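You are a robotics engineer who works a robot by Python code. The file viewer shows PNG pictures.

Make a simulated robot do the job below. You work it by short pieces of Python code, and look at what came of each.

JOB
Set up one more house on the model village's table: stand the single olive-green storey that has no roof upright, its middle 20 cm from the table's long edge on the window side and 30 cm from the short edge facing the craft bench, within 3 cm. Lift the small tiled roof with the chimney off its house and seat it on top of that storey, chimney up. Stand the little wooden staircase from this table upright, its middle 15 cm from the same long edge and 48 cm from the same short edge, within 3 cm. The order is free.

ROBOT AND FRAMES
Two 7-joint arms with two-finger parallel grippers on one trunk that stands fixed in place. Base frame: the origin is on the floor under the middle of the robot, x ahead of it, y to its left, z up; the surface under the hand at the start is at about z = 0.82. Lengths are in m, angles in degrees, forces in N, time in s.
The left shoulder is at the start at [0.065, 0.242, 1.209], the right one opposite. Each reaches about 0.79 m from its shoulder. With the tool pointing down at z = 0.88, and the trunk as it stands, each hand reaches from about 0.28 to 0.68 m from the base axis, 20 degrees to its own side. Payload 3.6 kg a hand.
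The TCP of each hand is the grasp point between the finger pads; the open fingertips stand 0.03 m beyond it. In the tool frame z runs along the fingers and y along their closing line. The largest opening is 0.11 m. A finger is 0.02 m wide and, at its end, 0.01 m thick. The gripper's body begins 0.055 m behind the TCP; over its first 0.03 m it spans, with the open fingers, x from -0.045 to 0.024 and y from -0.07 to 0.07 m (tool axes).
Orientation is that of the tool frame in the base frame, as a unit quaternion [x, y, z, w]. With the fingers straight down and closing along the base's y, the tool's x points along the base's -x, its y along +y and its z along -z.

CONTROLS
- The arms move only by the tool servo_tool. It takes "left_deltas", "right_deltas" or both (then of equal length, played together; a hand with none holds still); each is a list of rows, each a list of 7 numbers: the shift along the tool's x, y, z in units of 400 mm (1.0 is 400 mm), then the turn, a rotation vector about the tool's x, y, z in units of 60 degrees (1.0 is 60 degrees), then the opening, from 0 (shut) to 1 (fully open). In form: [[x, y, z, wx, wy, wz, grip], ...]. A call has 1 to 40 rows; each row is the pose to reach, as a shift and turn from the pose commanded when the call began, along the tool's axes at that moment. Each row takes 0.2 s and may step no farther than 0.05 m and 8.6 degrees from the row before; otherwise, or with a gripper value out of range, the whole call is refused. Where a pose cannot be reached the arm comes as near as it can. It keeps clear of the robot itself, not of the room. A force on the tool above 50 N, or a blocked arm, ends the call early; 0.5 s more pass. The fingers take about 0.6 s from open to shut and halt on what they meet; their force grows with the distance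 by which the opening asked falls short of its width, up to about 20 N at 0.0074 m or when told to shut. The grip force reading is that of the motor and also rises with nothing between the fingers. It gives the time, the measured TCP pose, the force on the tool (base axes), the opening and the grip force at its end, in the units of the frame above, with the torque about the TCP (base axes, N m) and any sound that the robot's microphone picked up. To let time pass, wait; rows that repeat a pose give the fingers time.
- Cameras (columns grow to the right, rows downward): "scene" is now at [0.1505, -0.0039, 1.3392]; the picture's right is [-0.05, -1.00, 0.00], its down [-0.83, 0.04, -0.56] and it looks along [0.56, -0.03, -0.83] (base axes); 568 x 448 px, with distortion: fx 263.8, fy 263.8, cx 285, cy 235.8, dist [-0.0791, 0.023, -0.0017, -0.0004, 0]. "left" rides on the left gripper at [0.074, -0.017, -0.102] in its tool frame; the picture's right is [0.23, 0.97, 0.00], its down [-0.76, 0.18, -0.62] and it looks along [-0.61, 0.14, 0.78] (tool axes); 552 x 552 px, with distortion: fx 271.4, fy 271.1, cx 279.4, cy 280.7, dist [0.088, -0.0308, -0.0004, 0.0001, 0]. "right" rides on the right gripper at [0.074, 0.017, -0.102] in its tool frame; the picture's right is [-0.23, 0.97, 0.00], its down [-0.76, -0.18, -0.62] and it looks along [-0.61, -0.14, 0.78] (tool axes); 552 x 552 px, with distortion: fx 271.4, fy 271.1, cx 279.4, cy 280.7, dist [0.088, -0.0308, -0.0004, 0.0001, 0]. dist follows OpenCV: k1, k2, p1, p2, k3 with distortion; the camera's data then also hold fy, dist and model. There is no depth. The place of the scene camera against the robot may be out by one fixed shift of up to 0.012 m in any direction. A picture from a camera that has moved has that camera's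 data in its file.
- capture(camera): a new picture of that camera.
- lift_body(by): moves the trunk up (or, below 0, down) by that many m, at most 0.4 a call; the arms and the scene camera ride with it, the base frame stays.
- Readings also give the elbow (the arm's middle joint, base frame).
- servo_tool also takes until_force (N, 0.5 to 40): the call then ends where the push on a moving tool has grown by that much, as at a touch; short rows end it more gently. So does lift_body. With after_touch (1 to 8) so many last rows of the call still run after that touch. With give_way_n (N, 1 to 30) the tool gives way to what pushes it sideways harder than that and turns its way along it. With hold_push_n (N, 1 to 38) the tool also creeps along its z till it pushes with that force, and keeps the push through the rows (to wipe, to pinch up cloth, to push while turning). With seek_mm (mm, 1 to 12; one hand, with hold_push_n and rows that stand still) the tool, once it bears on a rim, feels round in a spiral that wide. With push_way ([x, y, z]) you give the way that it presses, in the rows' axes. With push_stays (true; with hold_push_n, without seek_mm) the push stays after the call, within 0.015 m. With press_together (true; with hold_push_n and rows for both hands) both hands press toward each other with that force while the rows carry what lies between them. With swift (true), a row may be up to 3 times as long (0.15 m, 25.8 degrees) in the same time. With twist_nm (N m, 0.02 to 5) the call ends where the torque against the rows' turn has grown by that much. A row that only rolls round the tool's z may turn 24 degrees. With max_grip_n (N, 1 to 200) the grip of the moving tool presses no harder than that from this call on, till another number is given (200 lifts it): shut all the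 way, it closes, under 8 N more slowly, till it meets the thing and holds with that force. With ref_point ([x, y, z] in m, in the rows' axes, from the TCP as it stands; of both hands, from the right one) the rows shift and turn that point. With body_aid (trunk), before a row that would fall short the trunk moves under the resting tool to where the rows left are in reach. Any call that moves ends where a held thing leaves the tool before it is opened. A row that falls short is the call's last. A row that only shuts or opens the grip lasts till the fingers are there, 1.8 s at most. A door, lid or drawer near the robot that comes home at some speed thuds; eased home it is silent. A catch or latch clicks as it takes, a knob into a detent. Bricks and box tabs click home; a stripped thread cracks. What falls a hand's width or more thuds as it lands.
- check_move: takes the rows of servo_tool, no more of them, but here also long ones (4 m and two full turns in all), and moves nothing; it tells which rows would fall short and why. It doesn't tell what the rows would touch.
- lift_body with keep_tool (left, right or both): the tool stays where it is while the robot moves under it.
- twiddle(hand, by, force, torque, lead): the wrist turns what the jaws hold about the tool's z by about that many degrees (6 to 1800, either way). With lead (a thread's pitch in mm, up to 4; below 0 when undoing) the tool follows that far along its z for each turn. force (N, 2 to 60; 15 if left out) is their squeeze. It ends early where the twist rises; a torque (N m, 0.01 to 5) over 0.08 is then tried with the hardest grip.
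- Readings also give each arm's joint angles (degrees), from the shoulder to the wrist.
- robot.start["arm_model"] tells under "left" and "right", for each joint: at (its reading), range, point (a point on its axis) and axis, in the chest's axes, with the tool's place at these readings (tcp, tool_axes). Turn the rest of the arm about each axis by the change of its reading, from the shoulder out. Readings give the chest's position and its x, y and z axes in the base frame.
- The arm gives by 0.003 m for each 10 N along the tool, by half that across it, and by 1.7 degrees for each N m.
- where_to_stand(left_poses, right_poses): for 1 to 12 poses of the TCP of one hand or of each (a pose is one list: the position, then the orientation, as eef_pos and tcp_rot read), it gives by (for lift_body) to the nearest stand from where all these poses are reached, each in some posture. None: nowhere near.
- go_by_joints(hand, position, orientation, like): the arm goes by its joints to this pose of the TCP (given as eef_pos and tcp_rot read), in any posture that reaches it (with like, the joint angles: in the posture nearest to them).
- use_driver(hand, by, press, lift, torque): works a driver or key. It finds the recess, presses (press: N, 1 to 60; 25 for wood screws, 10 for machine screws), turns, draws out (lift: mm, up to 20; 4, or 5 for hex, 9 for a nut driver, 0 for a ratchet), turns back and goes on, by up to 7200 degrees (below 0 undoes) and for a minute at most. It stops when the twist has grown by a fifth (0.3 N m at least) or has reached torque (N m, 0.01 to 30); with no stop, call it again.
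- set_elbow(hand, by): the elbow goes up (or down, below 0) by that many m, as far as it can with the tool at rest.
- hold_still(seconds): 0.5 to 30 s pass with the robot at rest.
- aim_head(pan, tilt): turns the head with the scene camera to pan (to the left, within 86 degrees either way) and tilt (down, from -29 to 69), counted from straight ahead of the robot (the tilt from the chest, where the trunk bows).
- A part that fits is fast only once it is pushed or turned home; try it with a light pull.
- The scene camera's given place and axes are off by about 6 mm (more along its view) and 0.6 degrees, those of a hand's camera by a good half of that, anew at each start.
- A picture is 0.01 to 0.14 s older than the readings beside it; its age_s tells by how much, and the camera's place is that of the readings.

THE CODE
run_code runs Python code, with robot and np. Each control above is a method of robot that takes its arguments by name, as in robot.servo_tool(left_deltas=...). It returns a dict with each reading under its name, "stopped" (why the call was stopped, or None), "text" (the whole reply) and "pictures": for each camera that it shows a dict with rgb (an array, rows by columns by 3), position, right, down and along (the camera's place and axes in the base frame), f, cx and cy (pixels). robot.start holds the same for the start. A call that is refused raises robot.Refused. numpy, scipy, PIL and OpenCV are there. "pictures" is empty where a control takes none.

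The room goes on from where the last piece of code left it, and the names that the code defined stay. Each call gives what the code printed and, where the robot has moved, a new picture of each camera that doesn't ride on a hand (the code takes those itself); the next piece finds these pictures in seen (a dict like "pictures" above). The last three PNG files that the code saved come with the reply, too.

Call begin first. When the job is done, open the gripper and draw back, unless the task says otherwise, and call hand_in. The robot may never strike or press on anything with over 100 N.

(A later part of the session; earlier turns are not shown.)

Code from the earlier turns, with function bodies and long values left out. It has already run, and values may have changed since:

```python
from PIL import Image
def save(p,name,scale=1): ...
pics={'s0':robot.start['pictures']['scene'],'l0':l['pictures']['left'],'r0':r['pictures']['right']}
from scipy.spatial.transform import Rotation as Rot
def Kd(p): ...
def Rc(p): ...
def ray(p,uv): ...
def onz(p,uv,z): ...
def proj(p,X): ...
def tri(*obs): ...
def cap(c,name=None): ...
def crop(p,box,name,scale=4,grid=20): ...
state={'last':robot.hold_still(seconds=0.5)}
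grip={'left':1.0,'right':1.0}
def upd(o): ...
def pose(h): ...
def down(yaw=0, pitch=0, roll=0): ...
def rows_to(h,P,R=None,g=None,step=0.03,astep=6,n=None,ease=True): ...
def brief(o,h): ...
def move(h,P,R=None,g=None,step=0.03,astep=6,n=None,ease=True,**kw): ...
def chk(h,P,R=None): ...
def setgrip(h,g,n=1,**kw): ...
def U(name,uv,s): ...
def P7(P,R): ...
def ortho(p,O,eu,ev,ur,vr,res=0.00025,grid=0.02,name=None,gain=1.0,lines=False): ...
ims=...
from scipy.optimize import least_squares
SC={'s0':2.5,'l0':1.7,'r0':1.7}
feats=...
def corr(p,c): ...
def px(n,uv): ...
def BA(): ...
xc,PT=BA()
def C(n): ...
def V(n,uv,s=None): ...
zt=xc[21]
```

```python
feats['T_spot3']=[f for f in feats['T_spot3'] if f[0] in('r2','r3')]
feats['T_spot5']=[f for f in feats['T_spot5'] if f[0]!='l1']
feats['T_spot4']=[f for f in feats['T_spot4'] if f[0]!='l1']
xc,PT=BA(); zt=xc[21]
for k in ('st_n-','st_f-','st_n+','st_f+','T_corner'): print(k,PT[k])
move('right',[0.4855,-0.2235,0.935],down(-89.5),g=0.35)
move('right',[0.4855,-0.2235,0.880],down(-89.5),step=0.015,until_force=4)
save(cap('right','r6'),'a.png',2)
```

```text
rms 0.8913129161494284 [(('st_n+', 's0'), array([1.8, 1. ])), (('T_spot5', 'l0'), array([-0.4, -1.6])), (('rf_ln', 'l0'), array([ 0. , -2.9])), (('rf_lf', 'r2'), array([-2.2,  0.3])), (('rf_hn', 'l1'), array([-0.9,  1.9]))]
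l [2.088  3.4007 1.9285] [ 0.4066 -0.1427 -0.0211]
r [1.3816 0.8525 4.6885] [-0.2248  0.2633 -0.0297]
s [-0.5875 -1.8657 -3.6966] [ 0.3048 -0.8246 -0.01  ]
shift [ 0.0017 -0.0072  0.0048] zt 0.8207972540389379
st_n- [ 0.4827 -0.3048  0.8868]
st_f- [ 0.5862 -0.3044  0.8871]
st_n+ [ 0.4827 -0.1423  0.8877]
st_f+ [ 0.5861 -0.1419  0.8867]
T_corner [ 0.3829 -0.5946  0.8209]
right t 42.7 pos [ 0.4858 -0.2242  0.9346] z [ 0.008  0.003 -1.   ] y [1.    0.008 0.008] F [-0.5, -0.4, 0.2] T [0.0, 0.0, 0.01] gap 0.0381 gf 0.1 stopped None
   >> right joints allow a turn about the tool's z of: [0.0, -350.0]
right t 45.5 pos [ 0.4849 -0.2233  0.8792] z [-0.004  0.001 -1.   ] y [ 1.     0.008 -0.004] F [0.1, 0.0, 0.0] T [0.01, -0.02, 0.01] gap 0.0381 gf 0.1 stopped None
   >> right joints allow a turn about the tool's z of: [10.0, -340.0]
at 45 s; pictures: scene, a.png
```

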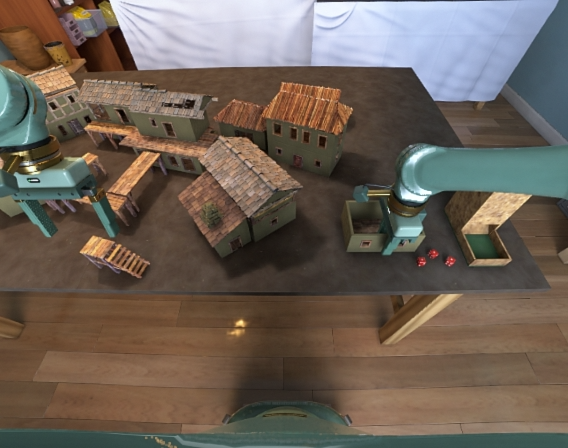

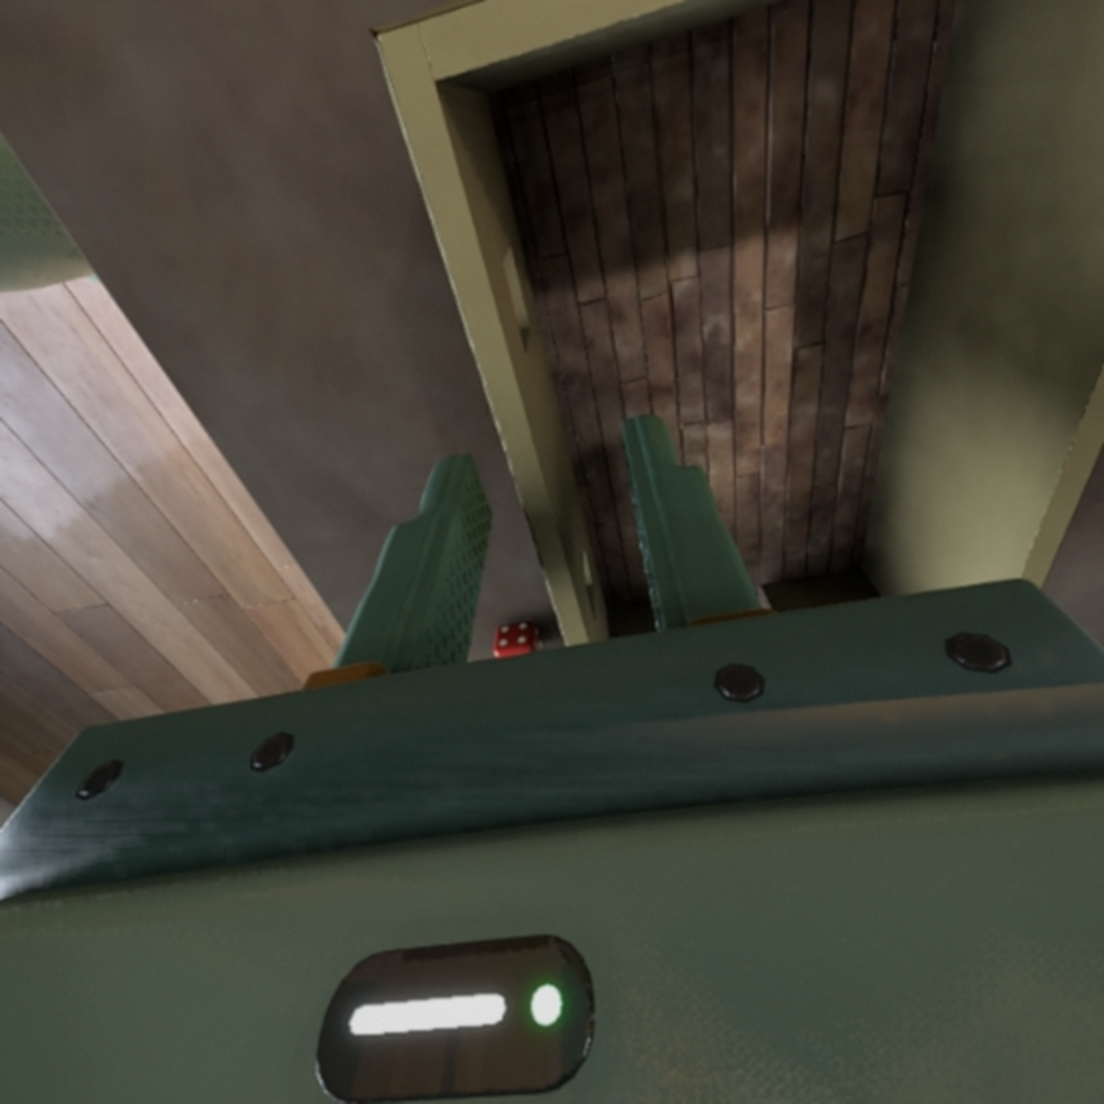

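```python
print(state['last']['right_elbow'])
rows=[[0,0,0,0,0,0,g] for g in (0.28,0.2,0.14,0.1,0.07,0.04,0.0,0.0,0.0)]
o=upd(robot.servo_tool(right_deltas=rows)); grip['right']=0.0; brief(o,'right')
o=upd(robot.hold_still(seconds=1)); brief(o,'right')
p,R=pose('right'); pg=p.copy()
move('right',p+[0,0,0.02],step=0.008)
o=upd(robot.hold_still(seconds=1)); brief(o,'right')
save(cap('right','r7'),'a.png',2)
```

```text
[0.3185, -0.4284, 1.1907]
right t 52.8 pos [ 0.4853 -0.2242  0.8796] z [-0.004  0.001 -1.   ] y [ 1.     0.008 -0.004] F [0.1, 0.0, 0.8] T [0.0, -0.04, 0.01] gap 0.006 gf 3.3 stopped None
   >> right joints allow a turn about the tool's z of: [10.0, -340.0]
right t 53.8 pos [ 0.4853 -0.2242  0.8796] z [-0.004  0.001 -1.   ] y [ 1.     0.008 -0.004] F [0.1, -0.1, 1.4] T [0.07, -0.05, -0.02] gap 0.006 gf 3.4 stopped None
right t 55.1 pos [ 0.4862 -0.2218  0.9003] z [-0.007  0.001 -1.   ] y [ 1.     0.008 -0.007] F [0.3, -0.1, -0.9] T [-0.02, 0.01, 0.03] gap 0.006 gf 3.5 stopped None
   >> right joints allow a turn about the tool's z of: [0.0, -350.0]
right t 56.1 pos [ 0.4853 -0.2222  0.8999] z [-0.007  0.001 -1.   ] y [ 1.     0.008 -0.007] F [0.0, -0.1, -0.5] T [0.0, 0.01, -0.01] gap 0.006 gf 3.0 stopped None
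at 56 s; pictures: scene, a.png
```

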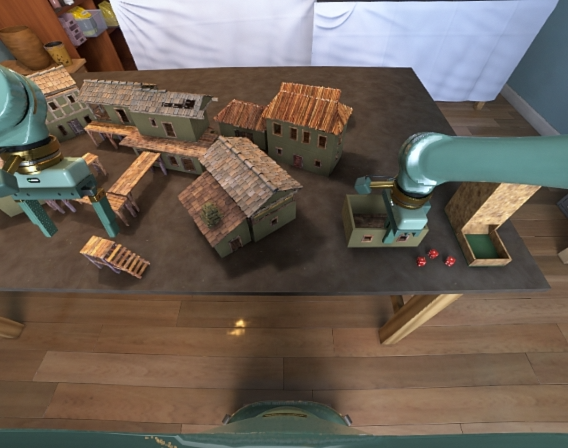

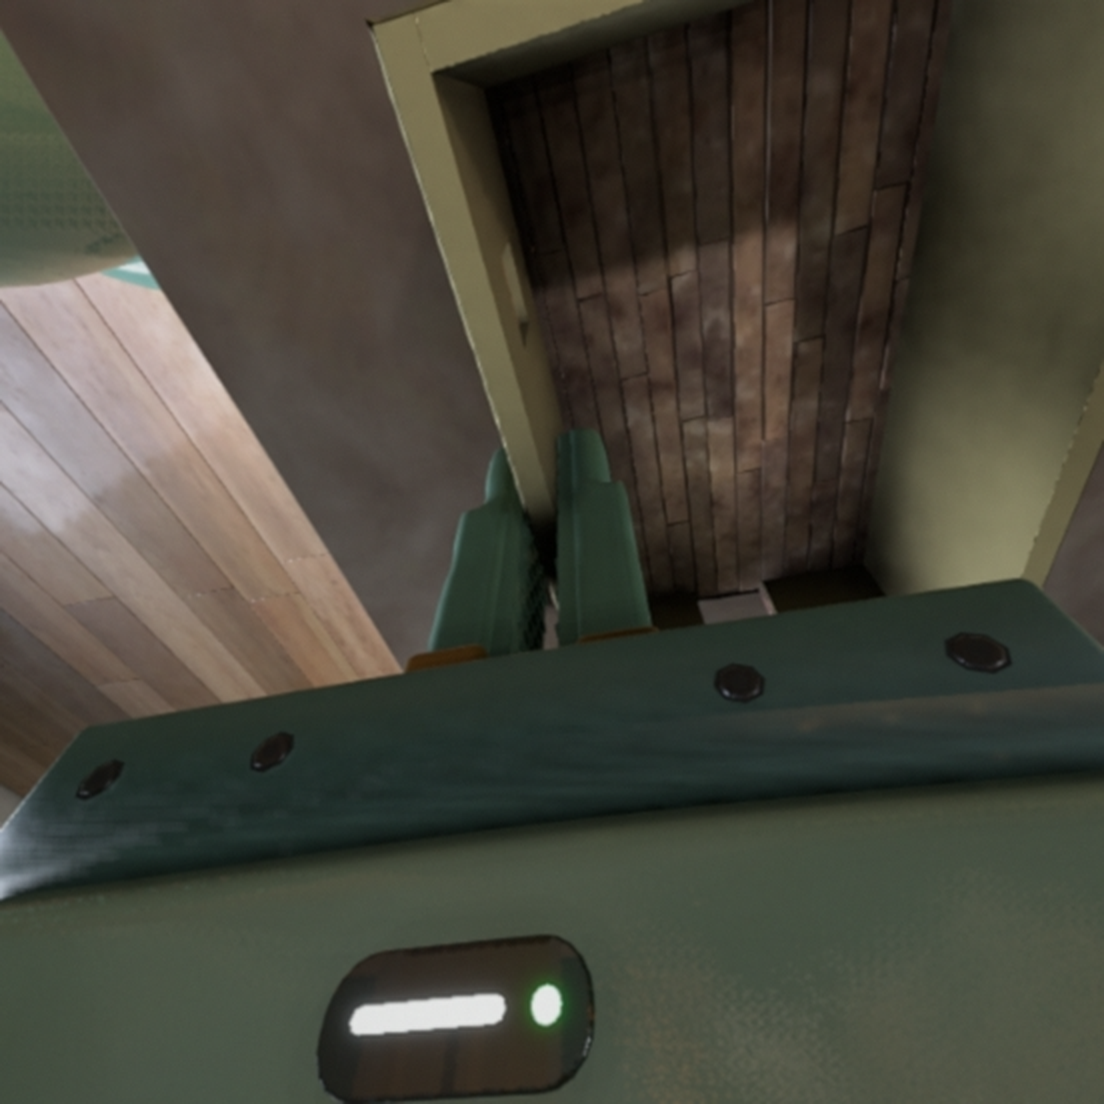

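```python
Rg=down(-89.5)
move('right',[0.515,-0.232,0.912],Rg,step=0.012)
move('right',[0.5337,-0.2958,0.908],Rg,step=0.015)
move('right',[0.5337,-0.2958,0.887],Rg,step=0.008)
save(cap('right','r8'),'a.png',1.5)
move('right',[0.5337,-0.2958,0.877],Rg,n=8,ease=False,until_force=2.5)
o=upd(robot.hold_still(seconds=1)); brief(o,'right')
```

```text
right t 57.3 pos [ 0.5145 -0.2321  0.9122] z [ 0.001  0.004 -1.   ] y [1.    0.007 0.001] F [0.6, -0.8, -0.9] T [-0.01, 0.05, 0.01] gap 0.006 gf 2.9 stopped None
   >> right joints allow a turn about the tool's z of: [10.0, -340.0]
right t 59.0 pos [ 0.5342 -0.2971  0.9075] z [ 0.    -0.006 -1.   ] y [ 1.     0.006 -0.   ] F [-0.2, 0.6, -0.4] T [0.0, 0.0, -0.01] gap 0.006 gf 3.6 stopped None
   >> right joints allow a turn about the tool's z of: [20.0, -330.0]
right t 60.6 pos [ 0.5342 -0.2943  0.8868] z [ 0.001 -0.007 -1.   ] y [1.    0.006 0.001] F [-0.1, 0.2, -0.8] T [0.0, -0.03, 0.01] gap 0.006 gf 3.9 stopped None
   >> right joints allow a turn about the tool's z of: [20.0, -330.0]
right t 63.1 pos [ 0.5337 -0.2961  0.8784] z [ 0.001  0.004 -1.   ] y [1.    0.01  0.001] F [0.2, -0.5, 0.7] T [-0.07, 0.01, 0.01] gap 0.006 gf 3.9 stopped stopped in row 8 (right hand): the force on the tool changed by as much as was asked; the commanded pose now lies on the row's line, as far along as the tool got
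   >> right joints allow a turn about the tool's z of: [20.0, -330.0]
   >> stopped in row 8 (right hand): the force on the tool changed by as much as was asked; the commanded pose now lies on the row's line, as far along as the tool got
right t 64.1 pos [ 0.5336 -0.2961  0.8784] z [ 0.001  0.004 -1.   ] y [1.    0.011 0.001] F [0.2, 0.7, 0.9] T [0.02, 0.02, 0.0] gap 0.006 gf 2.9 stopped None
at 64 s; pictures: scene, a.png
```

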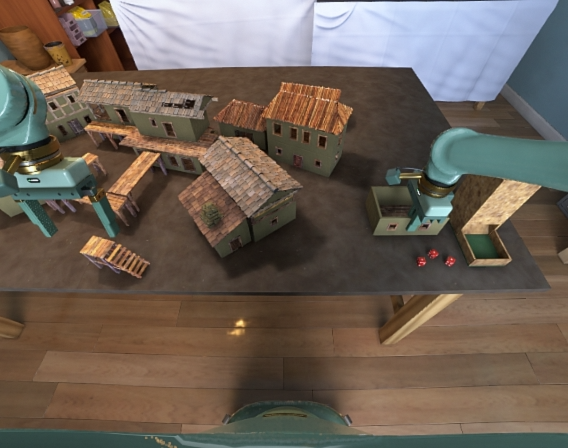

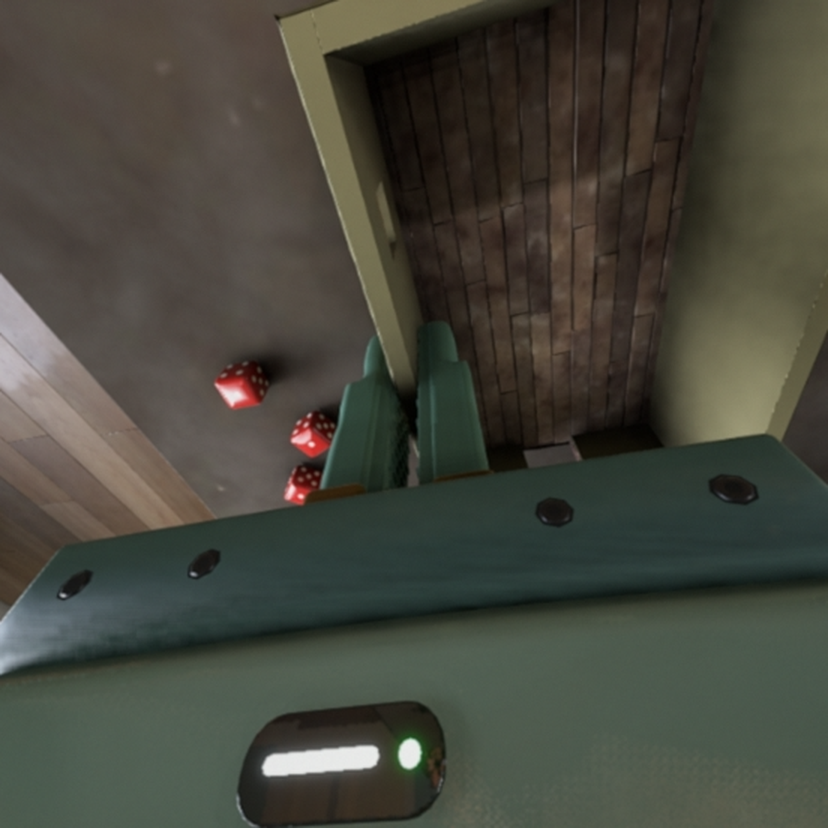

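```python
rows=[[0,0,0,0,0,0,g] for g in (0.08,0.14,0.22,0.3,0.35,0.35)]
o=upd(robot.servo_tool(right_deltas=rows)); grip['right']=0.35; brief(o,'right')
move('right',[0.5337,-0.296,0.96],Rg,step=0.02)
move('right',[0.55,-0.27,1.04],Rg,step=0.03); save(cap('right','r9'),'a.png',2)
move('right',[0.56,-0.27,1.05],down(0),g=1.0); save(cap('right','r10'),'b.png',2)
ims=[ortho(C(n),(0,0,0.887),(0,-1,0),(1,0,0),(0.19,0.45),(0.50,0.66),res=0.0003,lines=True,gain=1.3) for n in ('r9','r10')]
Image.fromarray(np.vstack([np.array(i) for i in ims])).save('c.png')
```

```text
right t 65.4 pos [ 0.5324 -0.2971  0.8801] z [-0.001  0.001 -1.   ] y [ 1.     0.011 -0.001] F [-0.2, -0.1, 0.3] T [0.01, 0.02, 0.0] gap 0.039 gf 0.1 stopped None
   >> right joints allow a turn about the tool's z of: [20.0, -330.0]
right t 66.9 pos [ 0.5328 -0.2958  0.9578] z [ 0.001  0.004 -1.   ] y [1.    0.01  0.001] F [-0.8, -0.3, 0.6] T [0.03, -0.02, 0.0] gap 0.039 gf 0.0 stopped None
   >> right joints allow a turn about the tool's z of: [20.0, -340.0]
right t 68.3 pos [ 0.5501 -0.269   1.0428] z [ 0.001  0.004 -1.   ] y [1.    0.01  0.001] F [0.3, 0.2, -0.6] T [0.0, 0.03, 0.03] gap 0.039 gf 0.2 stopped None
   >> right joints allow a turn about the tool's z of: [30.0, -360.0]
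right t 73.2 pos [ 0.56   -0.2696  1.0473] z [-0.004 -0.002 -1.   ] y [ 0.002  1.    -0.002] F [0.3, -0.1, 0.3] T [0.0, 0.01, -0.01] gap 0.1101 gf 0.1 stopped None
   >> right joints allow a turn about the tool's z of: [120.0, -270.0]
at 73 s; pictures: scene, a.png, b.png, c.png
```

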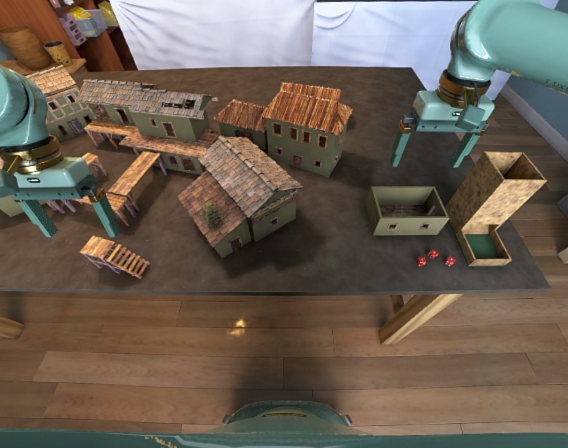

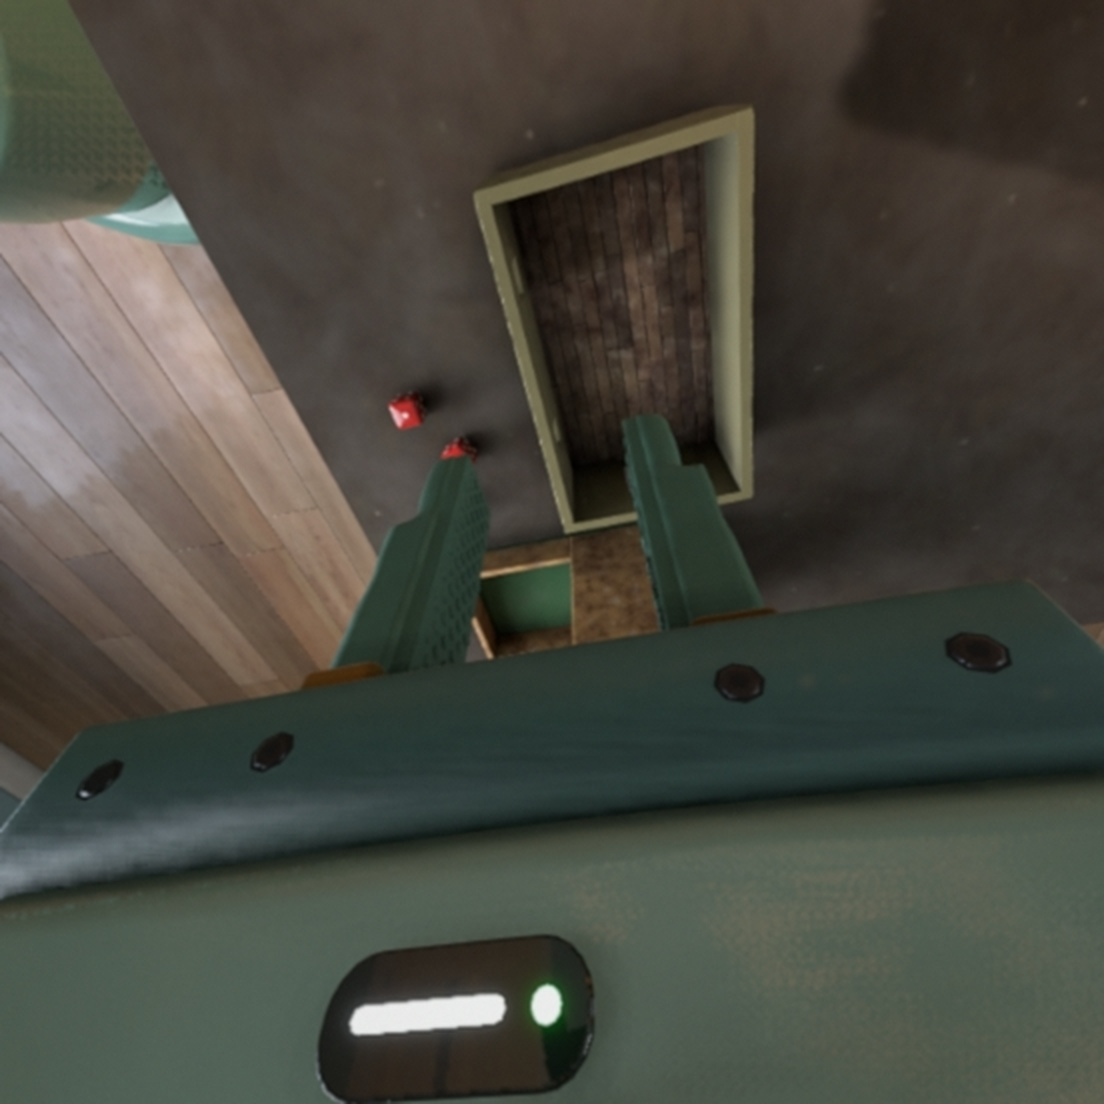

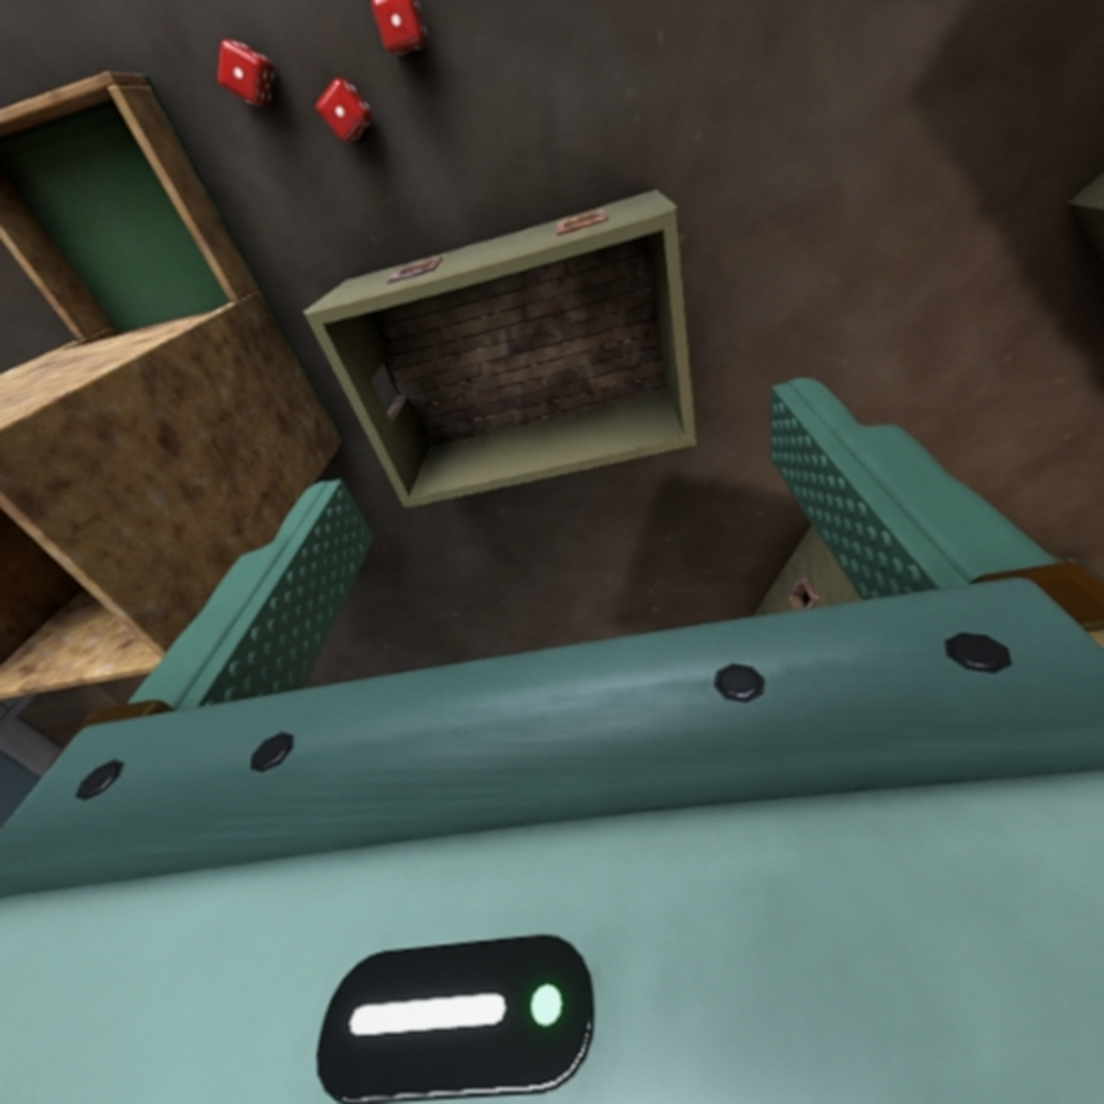

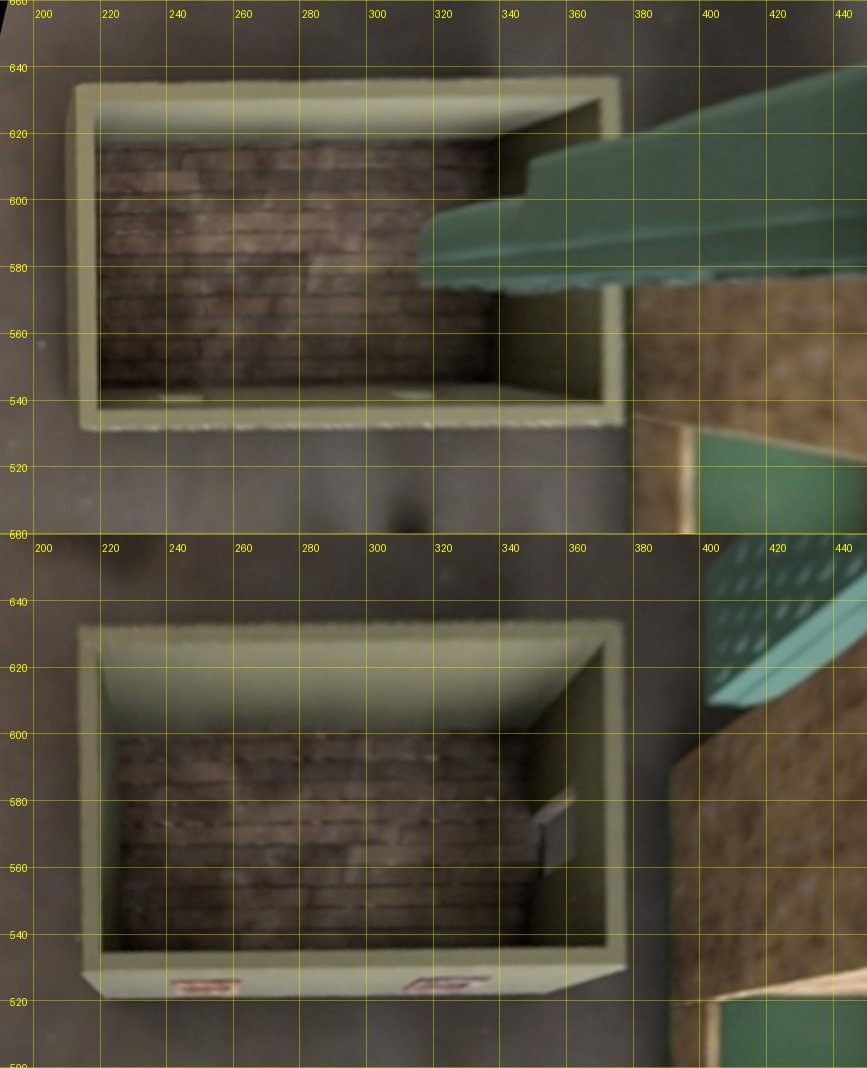

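```python
feats.update({'s2_n+':[('r9',(474,193)),('r10',(676,208))],'s2_f+':[('r9',(753,108)),('r10',(695,443))],'s2_n-':[('r9',(566,533)),('r10',(305,314))],'s2_f-':[('r9',(752,497)),('r10',(405,507))]})
feats['d1']+=[('r9',(405,415)),('r10',(396,20))]; feats['d2']+=[('r10',(339,112))]; feats['d3']+=[('r10',(238,73))]
move('left',[0.46,0.265,0.975],down(-53,42)); save(cap('left','l3'),'a.png',2)
move('left',[0.54,0.19,1.06],down(-53,8)); save(cap('left','l4'),'b.png',2)
```

```text
left t 77.8 pos [0.4611 0.2634 0.9759] z [ 0.403 -0.536 -0.742] y [ 0.797  0.604 -0.003] F [-0.3, -0.2, -0.1] T [0.0, 0.01, -0.03] gap 0.1099 gf 0.1 stopped None
   >> left joints allow a turn about the tool's z of: [170.0, -170.0]
left t 80.5 pos [0.5387 0.1921 1.0602] z [ 0.086 -0.11  -0.99 ] y [0.8   0.6   0.003] F [-0.5, 0.0, 1.1] T [0.03, 0.0, 0.02] gap 0.1099 gf 0.1 stopped None
   >> left joints allow a turn about the tool's z of: [230.0, -170.0]
at 80 s; pictures: scene, a.png, b.png
```

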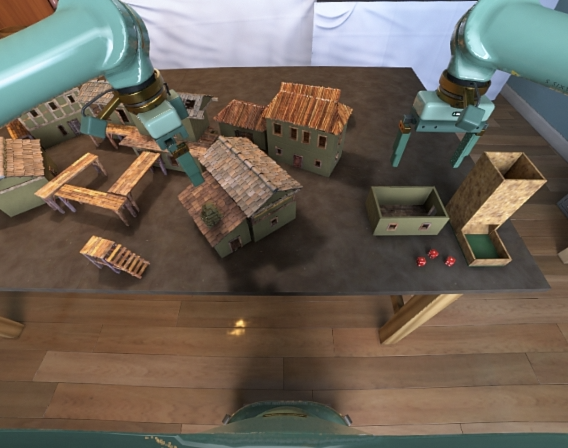

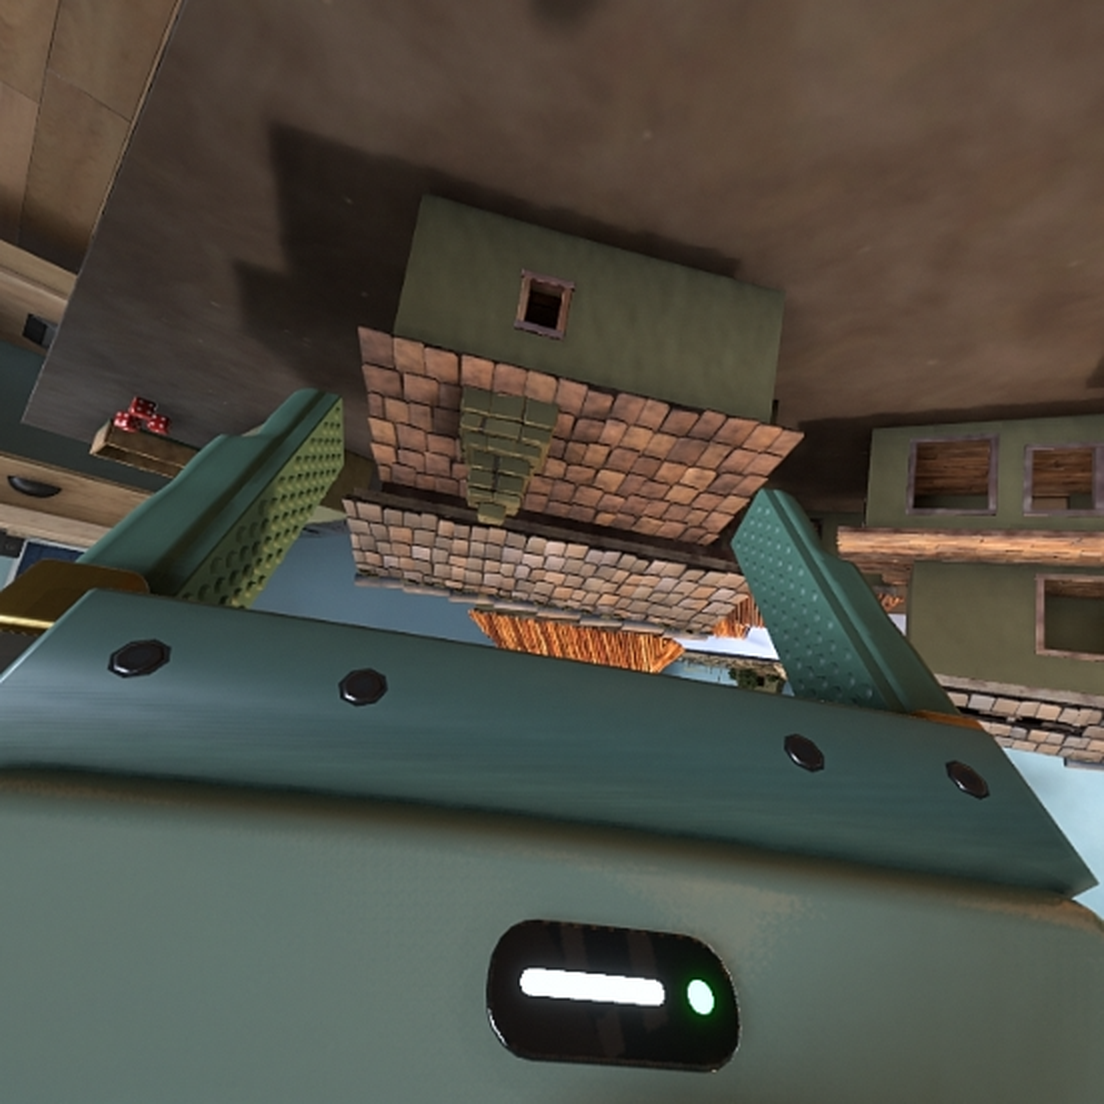

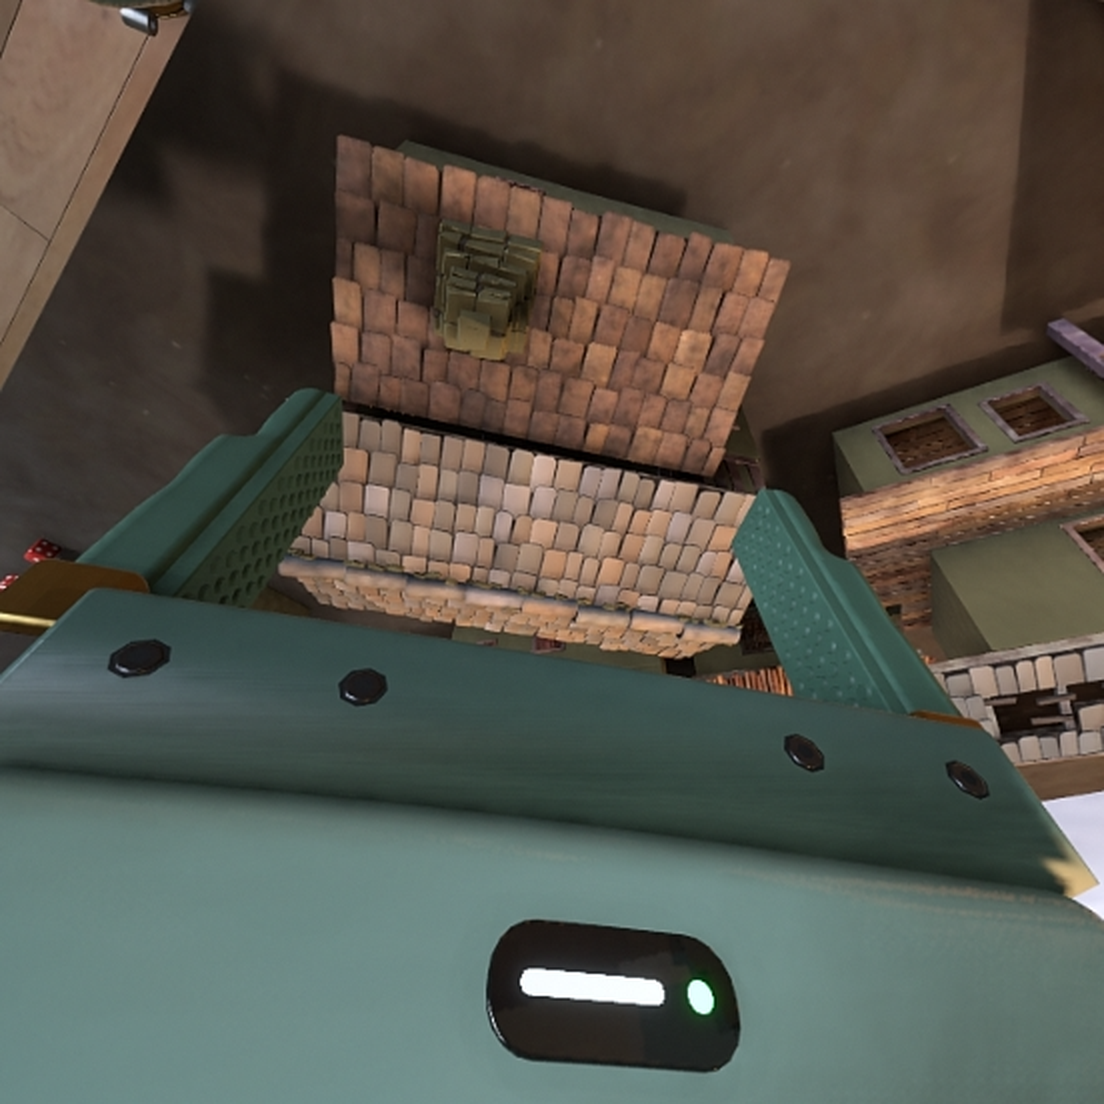

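```python
feats['rf_ln']+=[('l3',(359,326)),('l4',(337,134))]
feats['rf_lf']+=[('l3',(803,433)),('l4',(790,261))]
feats['rf_hf']+=[('l4',(713,477))]
feats['T_annexL']+=[('l3',(425,194)),('l4',(406,139))]
feats['T_annexF']=[('l3',(784,291)),('l4',(728,228))]
feats['be_n']+=[('l3',(342,499))]
feats['T_spot5']+=[('l1',(692,440))][:0]
xc,PT=BA(); zt=xc[21]
d=PT['rf_lf']-PT['rf_ln']; ang=np.degrees(np.arctan2(d[1],d[0])); print('ang',ang)
d=PT['T_annexF']-PT['T_annexL']; print(np.degrees(np.arctan2(d[1],d[0])))
ea=np.array([np.cos(np.radians(37)),np.sin(np.radians(37)),0]); eb=np.array([-ea[1],ea[0],0]); ez=np.array([0,0,1.])
for k in PT:
    if k[:2] in('rf','be','T_','s2'): print(k,PT[k],'a %.4f b %.4f'%(PT[k]@ea,PT[k]@eb))
ortho(C('l3'),eb*-0.172,ea,ez,(0.43,0.66),(0.82,0.98),res=0.0002,grid=0.01,name='a.png',lines=True,gain=1.3)
ortho(C('r3'),ea*0.488,eb,ez,(-0.28,-0.13),(0.86,0.98),res=0.00015,grid=0.01,name='b.png',lines=True,gain=1.3)
ortho(C('r3'),ea*0.461,eb,ez,(-0.28,-0.13),(0.81,0.96),res=0.00015,grid=0.01,name='c.png',lines=True,gain=1.5)
```

```text
rms 0.9234818793000812 [(('st_n-', 'r5'), array([ 2., -0.])), (('st_n+', 's0'), array([1.8, 0.8])), (('d1', 'r10'), array([1.7, 1.7])), (('d2', 'r10'), array([1.6, 0.6])), (('d3', 'r0'), array([-1.4, -1. ])), (('d3', 'r10'), array([1.6, 0.9])), (('rf_ln', 'l0'), array([-0. , -2.2])), (('rf_lf', 'r2'), array([-2. ,  0.7])), (('rf_hn', 'l1'), array([-1. ,  1.6])), (('be_n', 'l3'), array([ 1.7, -0. ]))]
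l [1.5055 4.3864 1.5455] [ 0.5298 -0.1151 -0.0328]
r [0.9214 1.3135 4.8338] [-0.1982  0.2522  0.0482]
s [ 0.0032 -1.9114 -3.8194] [ 0.2912 -0.8403  0.0285]
shift [ 0.0021 -0.0073  0.005 ] zt 0.8210846446695382
ang 37.0270541348994
37.378554825887136
T_spot1 [ 0.3988 -0.3777  0.8214] a 0.0912 b -0.5417
T_spot2 [ 0.6894 -0.3416  0.8212] a 0.3450 b -0.6877
T_spot3 [ 0.4755 -0.0266  0.8204] a 0.3638 b -0.3074
T_spot4 [0.4843 0.0604 0.8205] a 0.4231 b -0.2432
T_spot5 [0.4074 0.1848 0.821 ] a 0.4366 b -0.0976
T_corner [ 0.3827 -0.5947  0.8212] a -0.0522 b -0.7053
T_annexL [0.4643 0.151  0.8216] a 0.4617 b -0.1588
T_annexR [0.5128 0.0862 0.8214] a 0.4614 b -0.2397
T_mainL [0.5089 0.0767 0.8218] a 0.4526 b -0.2450
T_mainR [ 0.5857 -0.0213  0.8206] a 0.4550 b -0.3695
rf_ln [0.4498 0.1531 0.8919] a 0.4514 b -0.1484
rf_lf [0.5976 0.2646 0.892 ] a 0.6365 b -0.1483
rf_hn [0.5058 0.0827 0.923 ] a 0.4537 b -0.2384
rf_hf [0.6508 0.1942 0.9271] a 0.6366 b -0.2366
be_n [0.4911 0.0767 0.9388] a 0.4383 b -0.2343
be_f [0.68  0.218 0.937] a 0.6742 b -0.2352
s2_n+ [ 0.53   -0.2145  0.88  ] a 0.2942 b -0.4902
s2_f+ [ 0.6364 -0.2135  0.8784] a 0.3797 b -0.5535
s2_n- [ 0.5318 -0.3806  0.8812] a 0.1956 b -0.6240
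s2_f- [ 0.6378 -0.3801  0.8798] a 0.2806 b -0.6874
T_annexF [0.5948 0.2507 0.821 ] a 0.6259 b -0.1577
at 80 s; pictures: a.png, b.png, c.png
```

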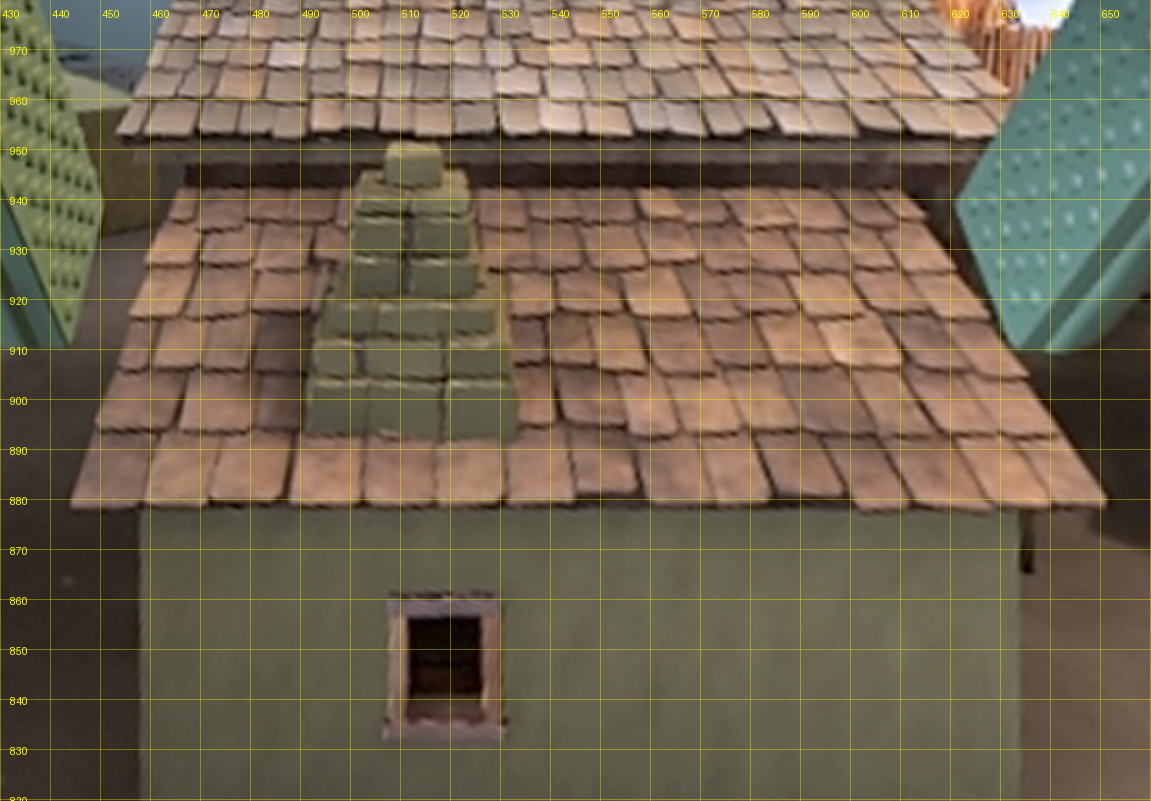

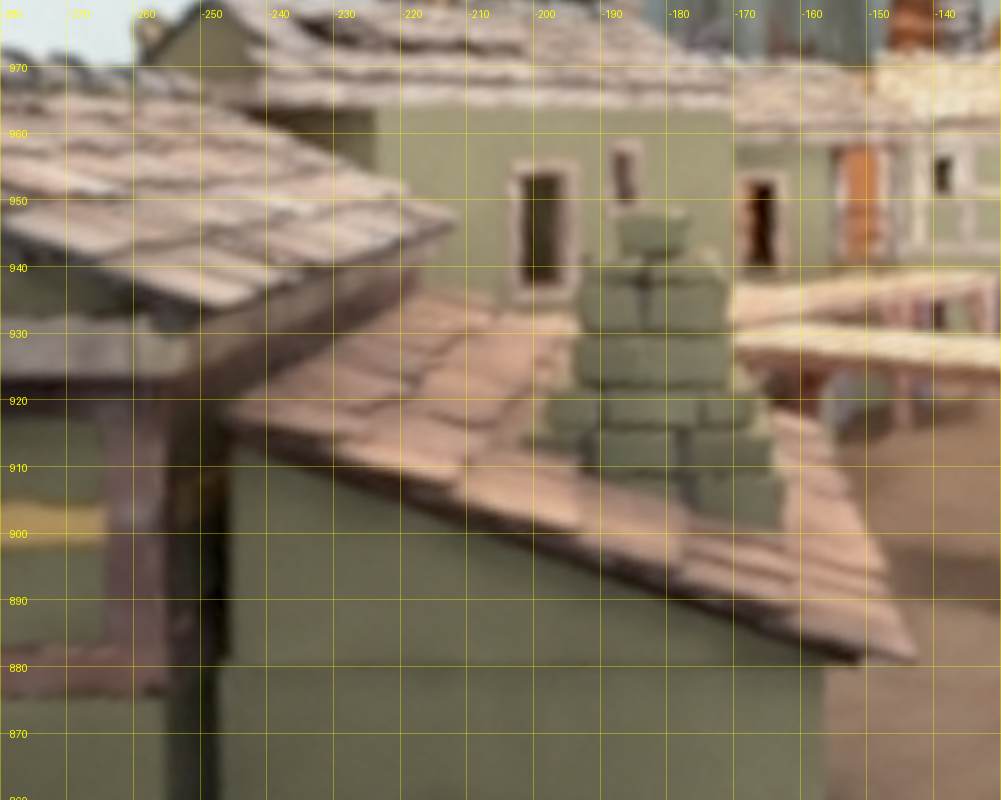

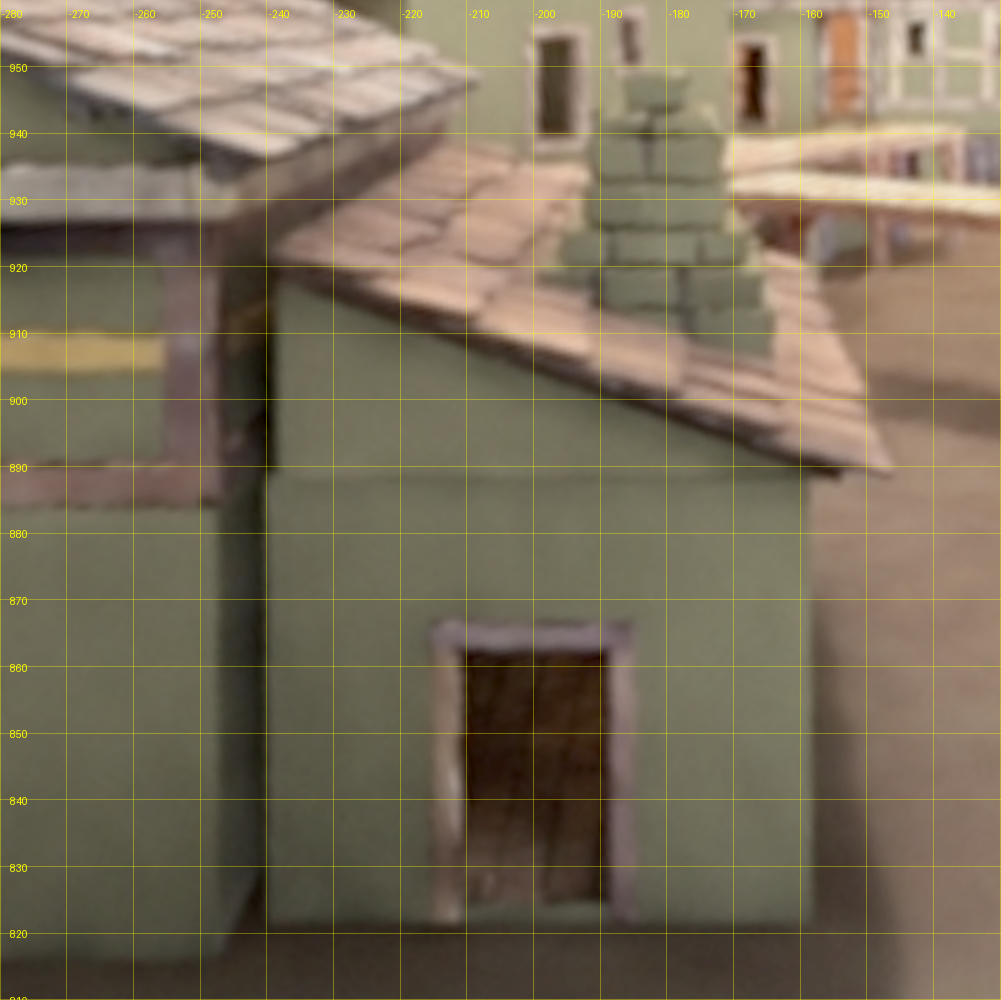

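```python
move('right',[0.46,-0.36,1.13],down(0))
move('left',[0.47,0.36,1.04],down(-90,0))
move('left',[0.449,0.405,0.97],down(-104,0),g=0.75); save(cap('left','l5'),'a.png',2)
ims=[ortho(C(n),(0,0,0.892),(0,-1,0),(1,0,0),(-0.48,-0.28),(0.39,0.51),res=0.00025,grid=0.01,lines=True) for n in ('l2','l5')]
Image.fromarray(np.vstack([np.array(i) for i in ims])).save('c.png')
```

```text
right t 82.5 pos [ 0.4598 -0.3615  1.1307] z [ 0.008 -0.002 -1.   ] y [-0.006  1.    -0.002] F [0.1, -0.2, 0.5] T [-0.01, 0.02, 0.0] gap 0.1101 gf 0.0 stopped None
   >> right joints allow a turn about the tool's z of: [110.0, -280.0]
left t 85.0 pos [0.4687 0.3593 1.0403] z [ 0.  0. -1.] y [1.    0.003 0.   ] F [-0.9, 0.5, -0.7] T [0.01, 0.0, 0.0] gap 0.1099 gf 0.0 stopped None
   >> left joints allow a turn about the tool's z of: [190.0, -190.0]
left t 86.3 pos [0.4497 0.4042 0.9702] z [ 0.001 -0.002 -1.   ] y [ 0.97  -0.241  0.002] F [0.2, -0.3, -0.5] T [0.0, 0.01, -0.01] gap 0.083 gf 0.1 stopped None
   >> left joints allow a turn about the tool's z of: [140.0, -210.0]
at 86 s; pictures: scene, a.png, c.png
```

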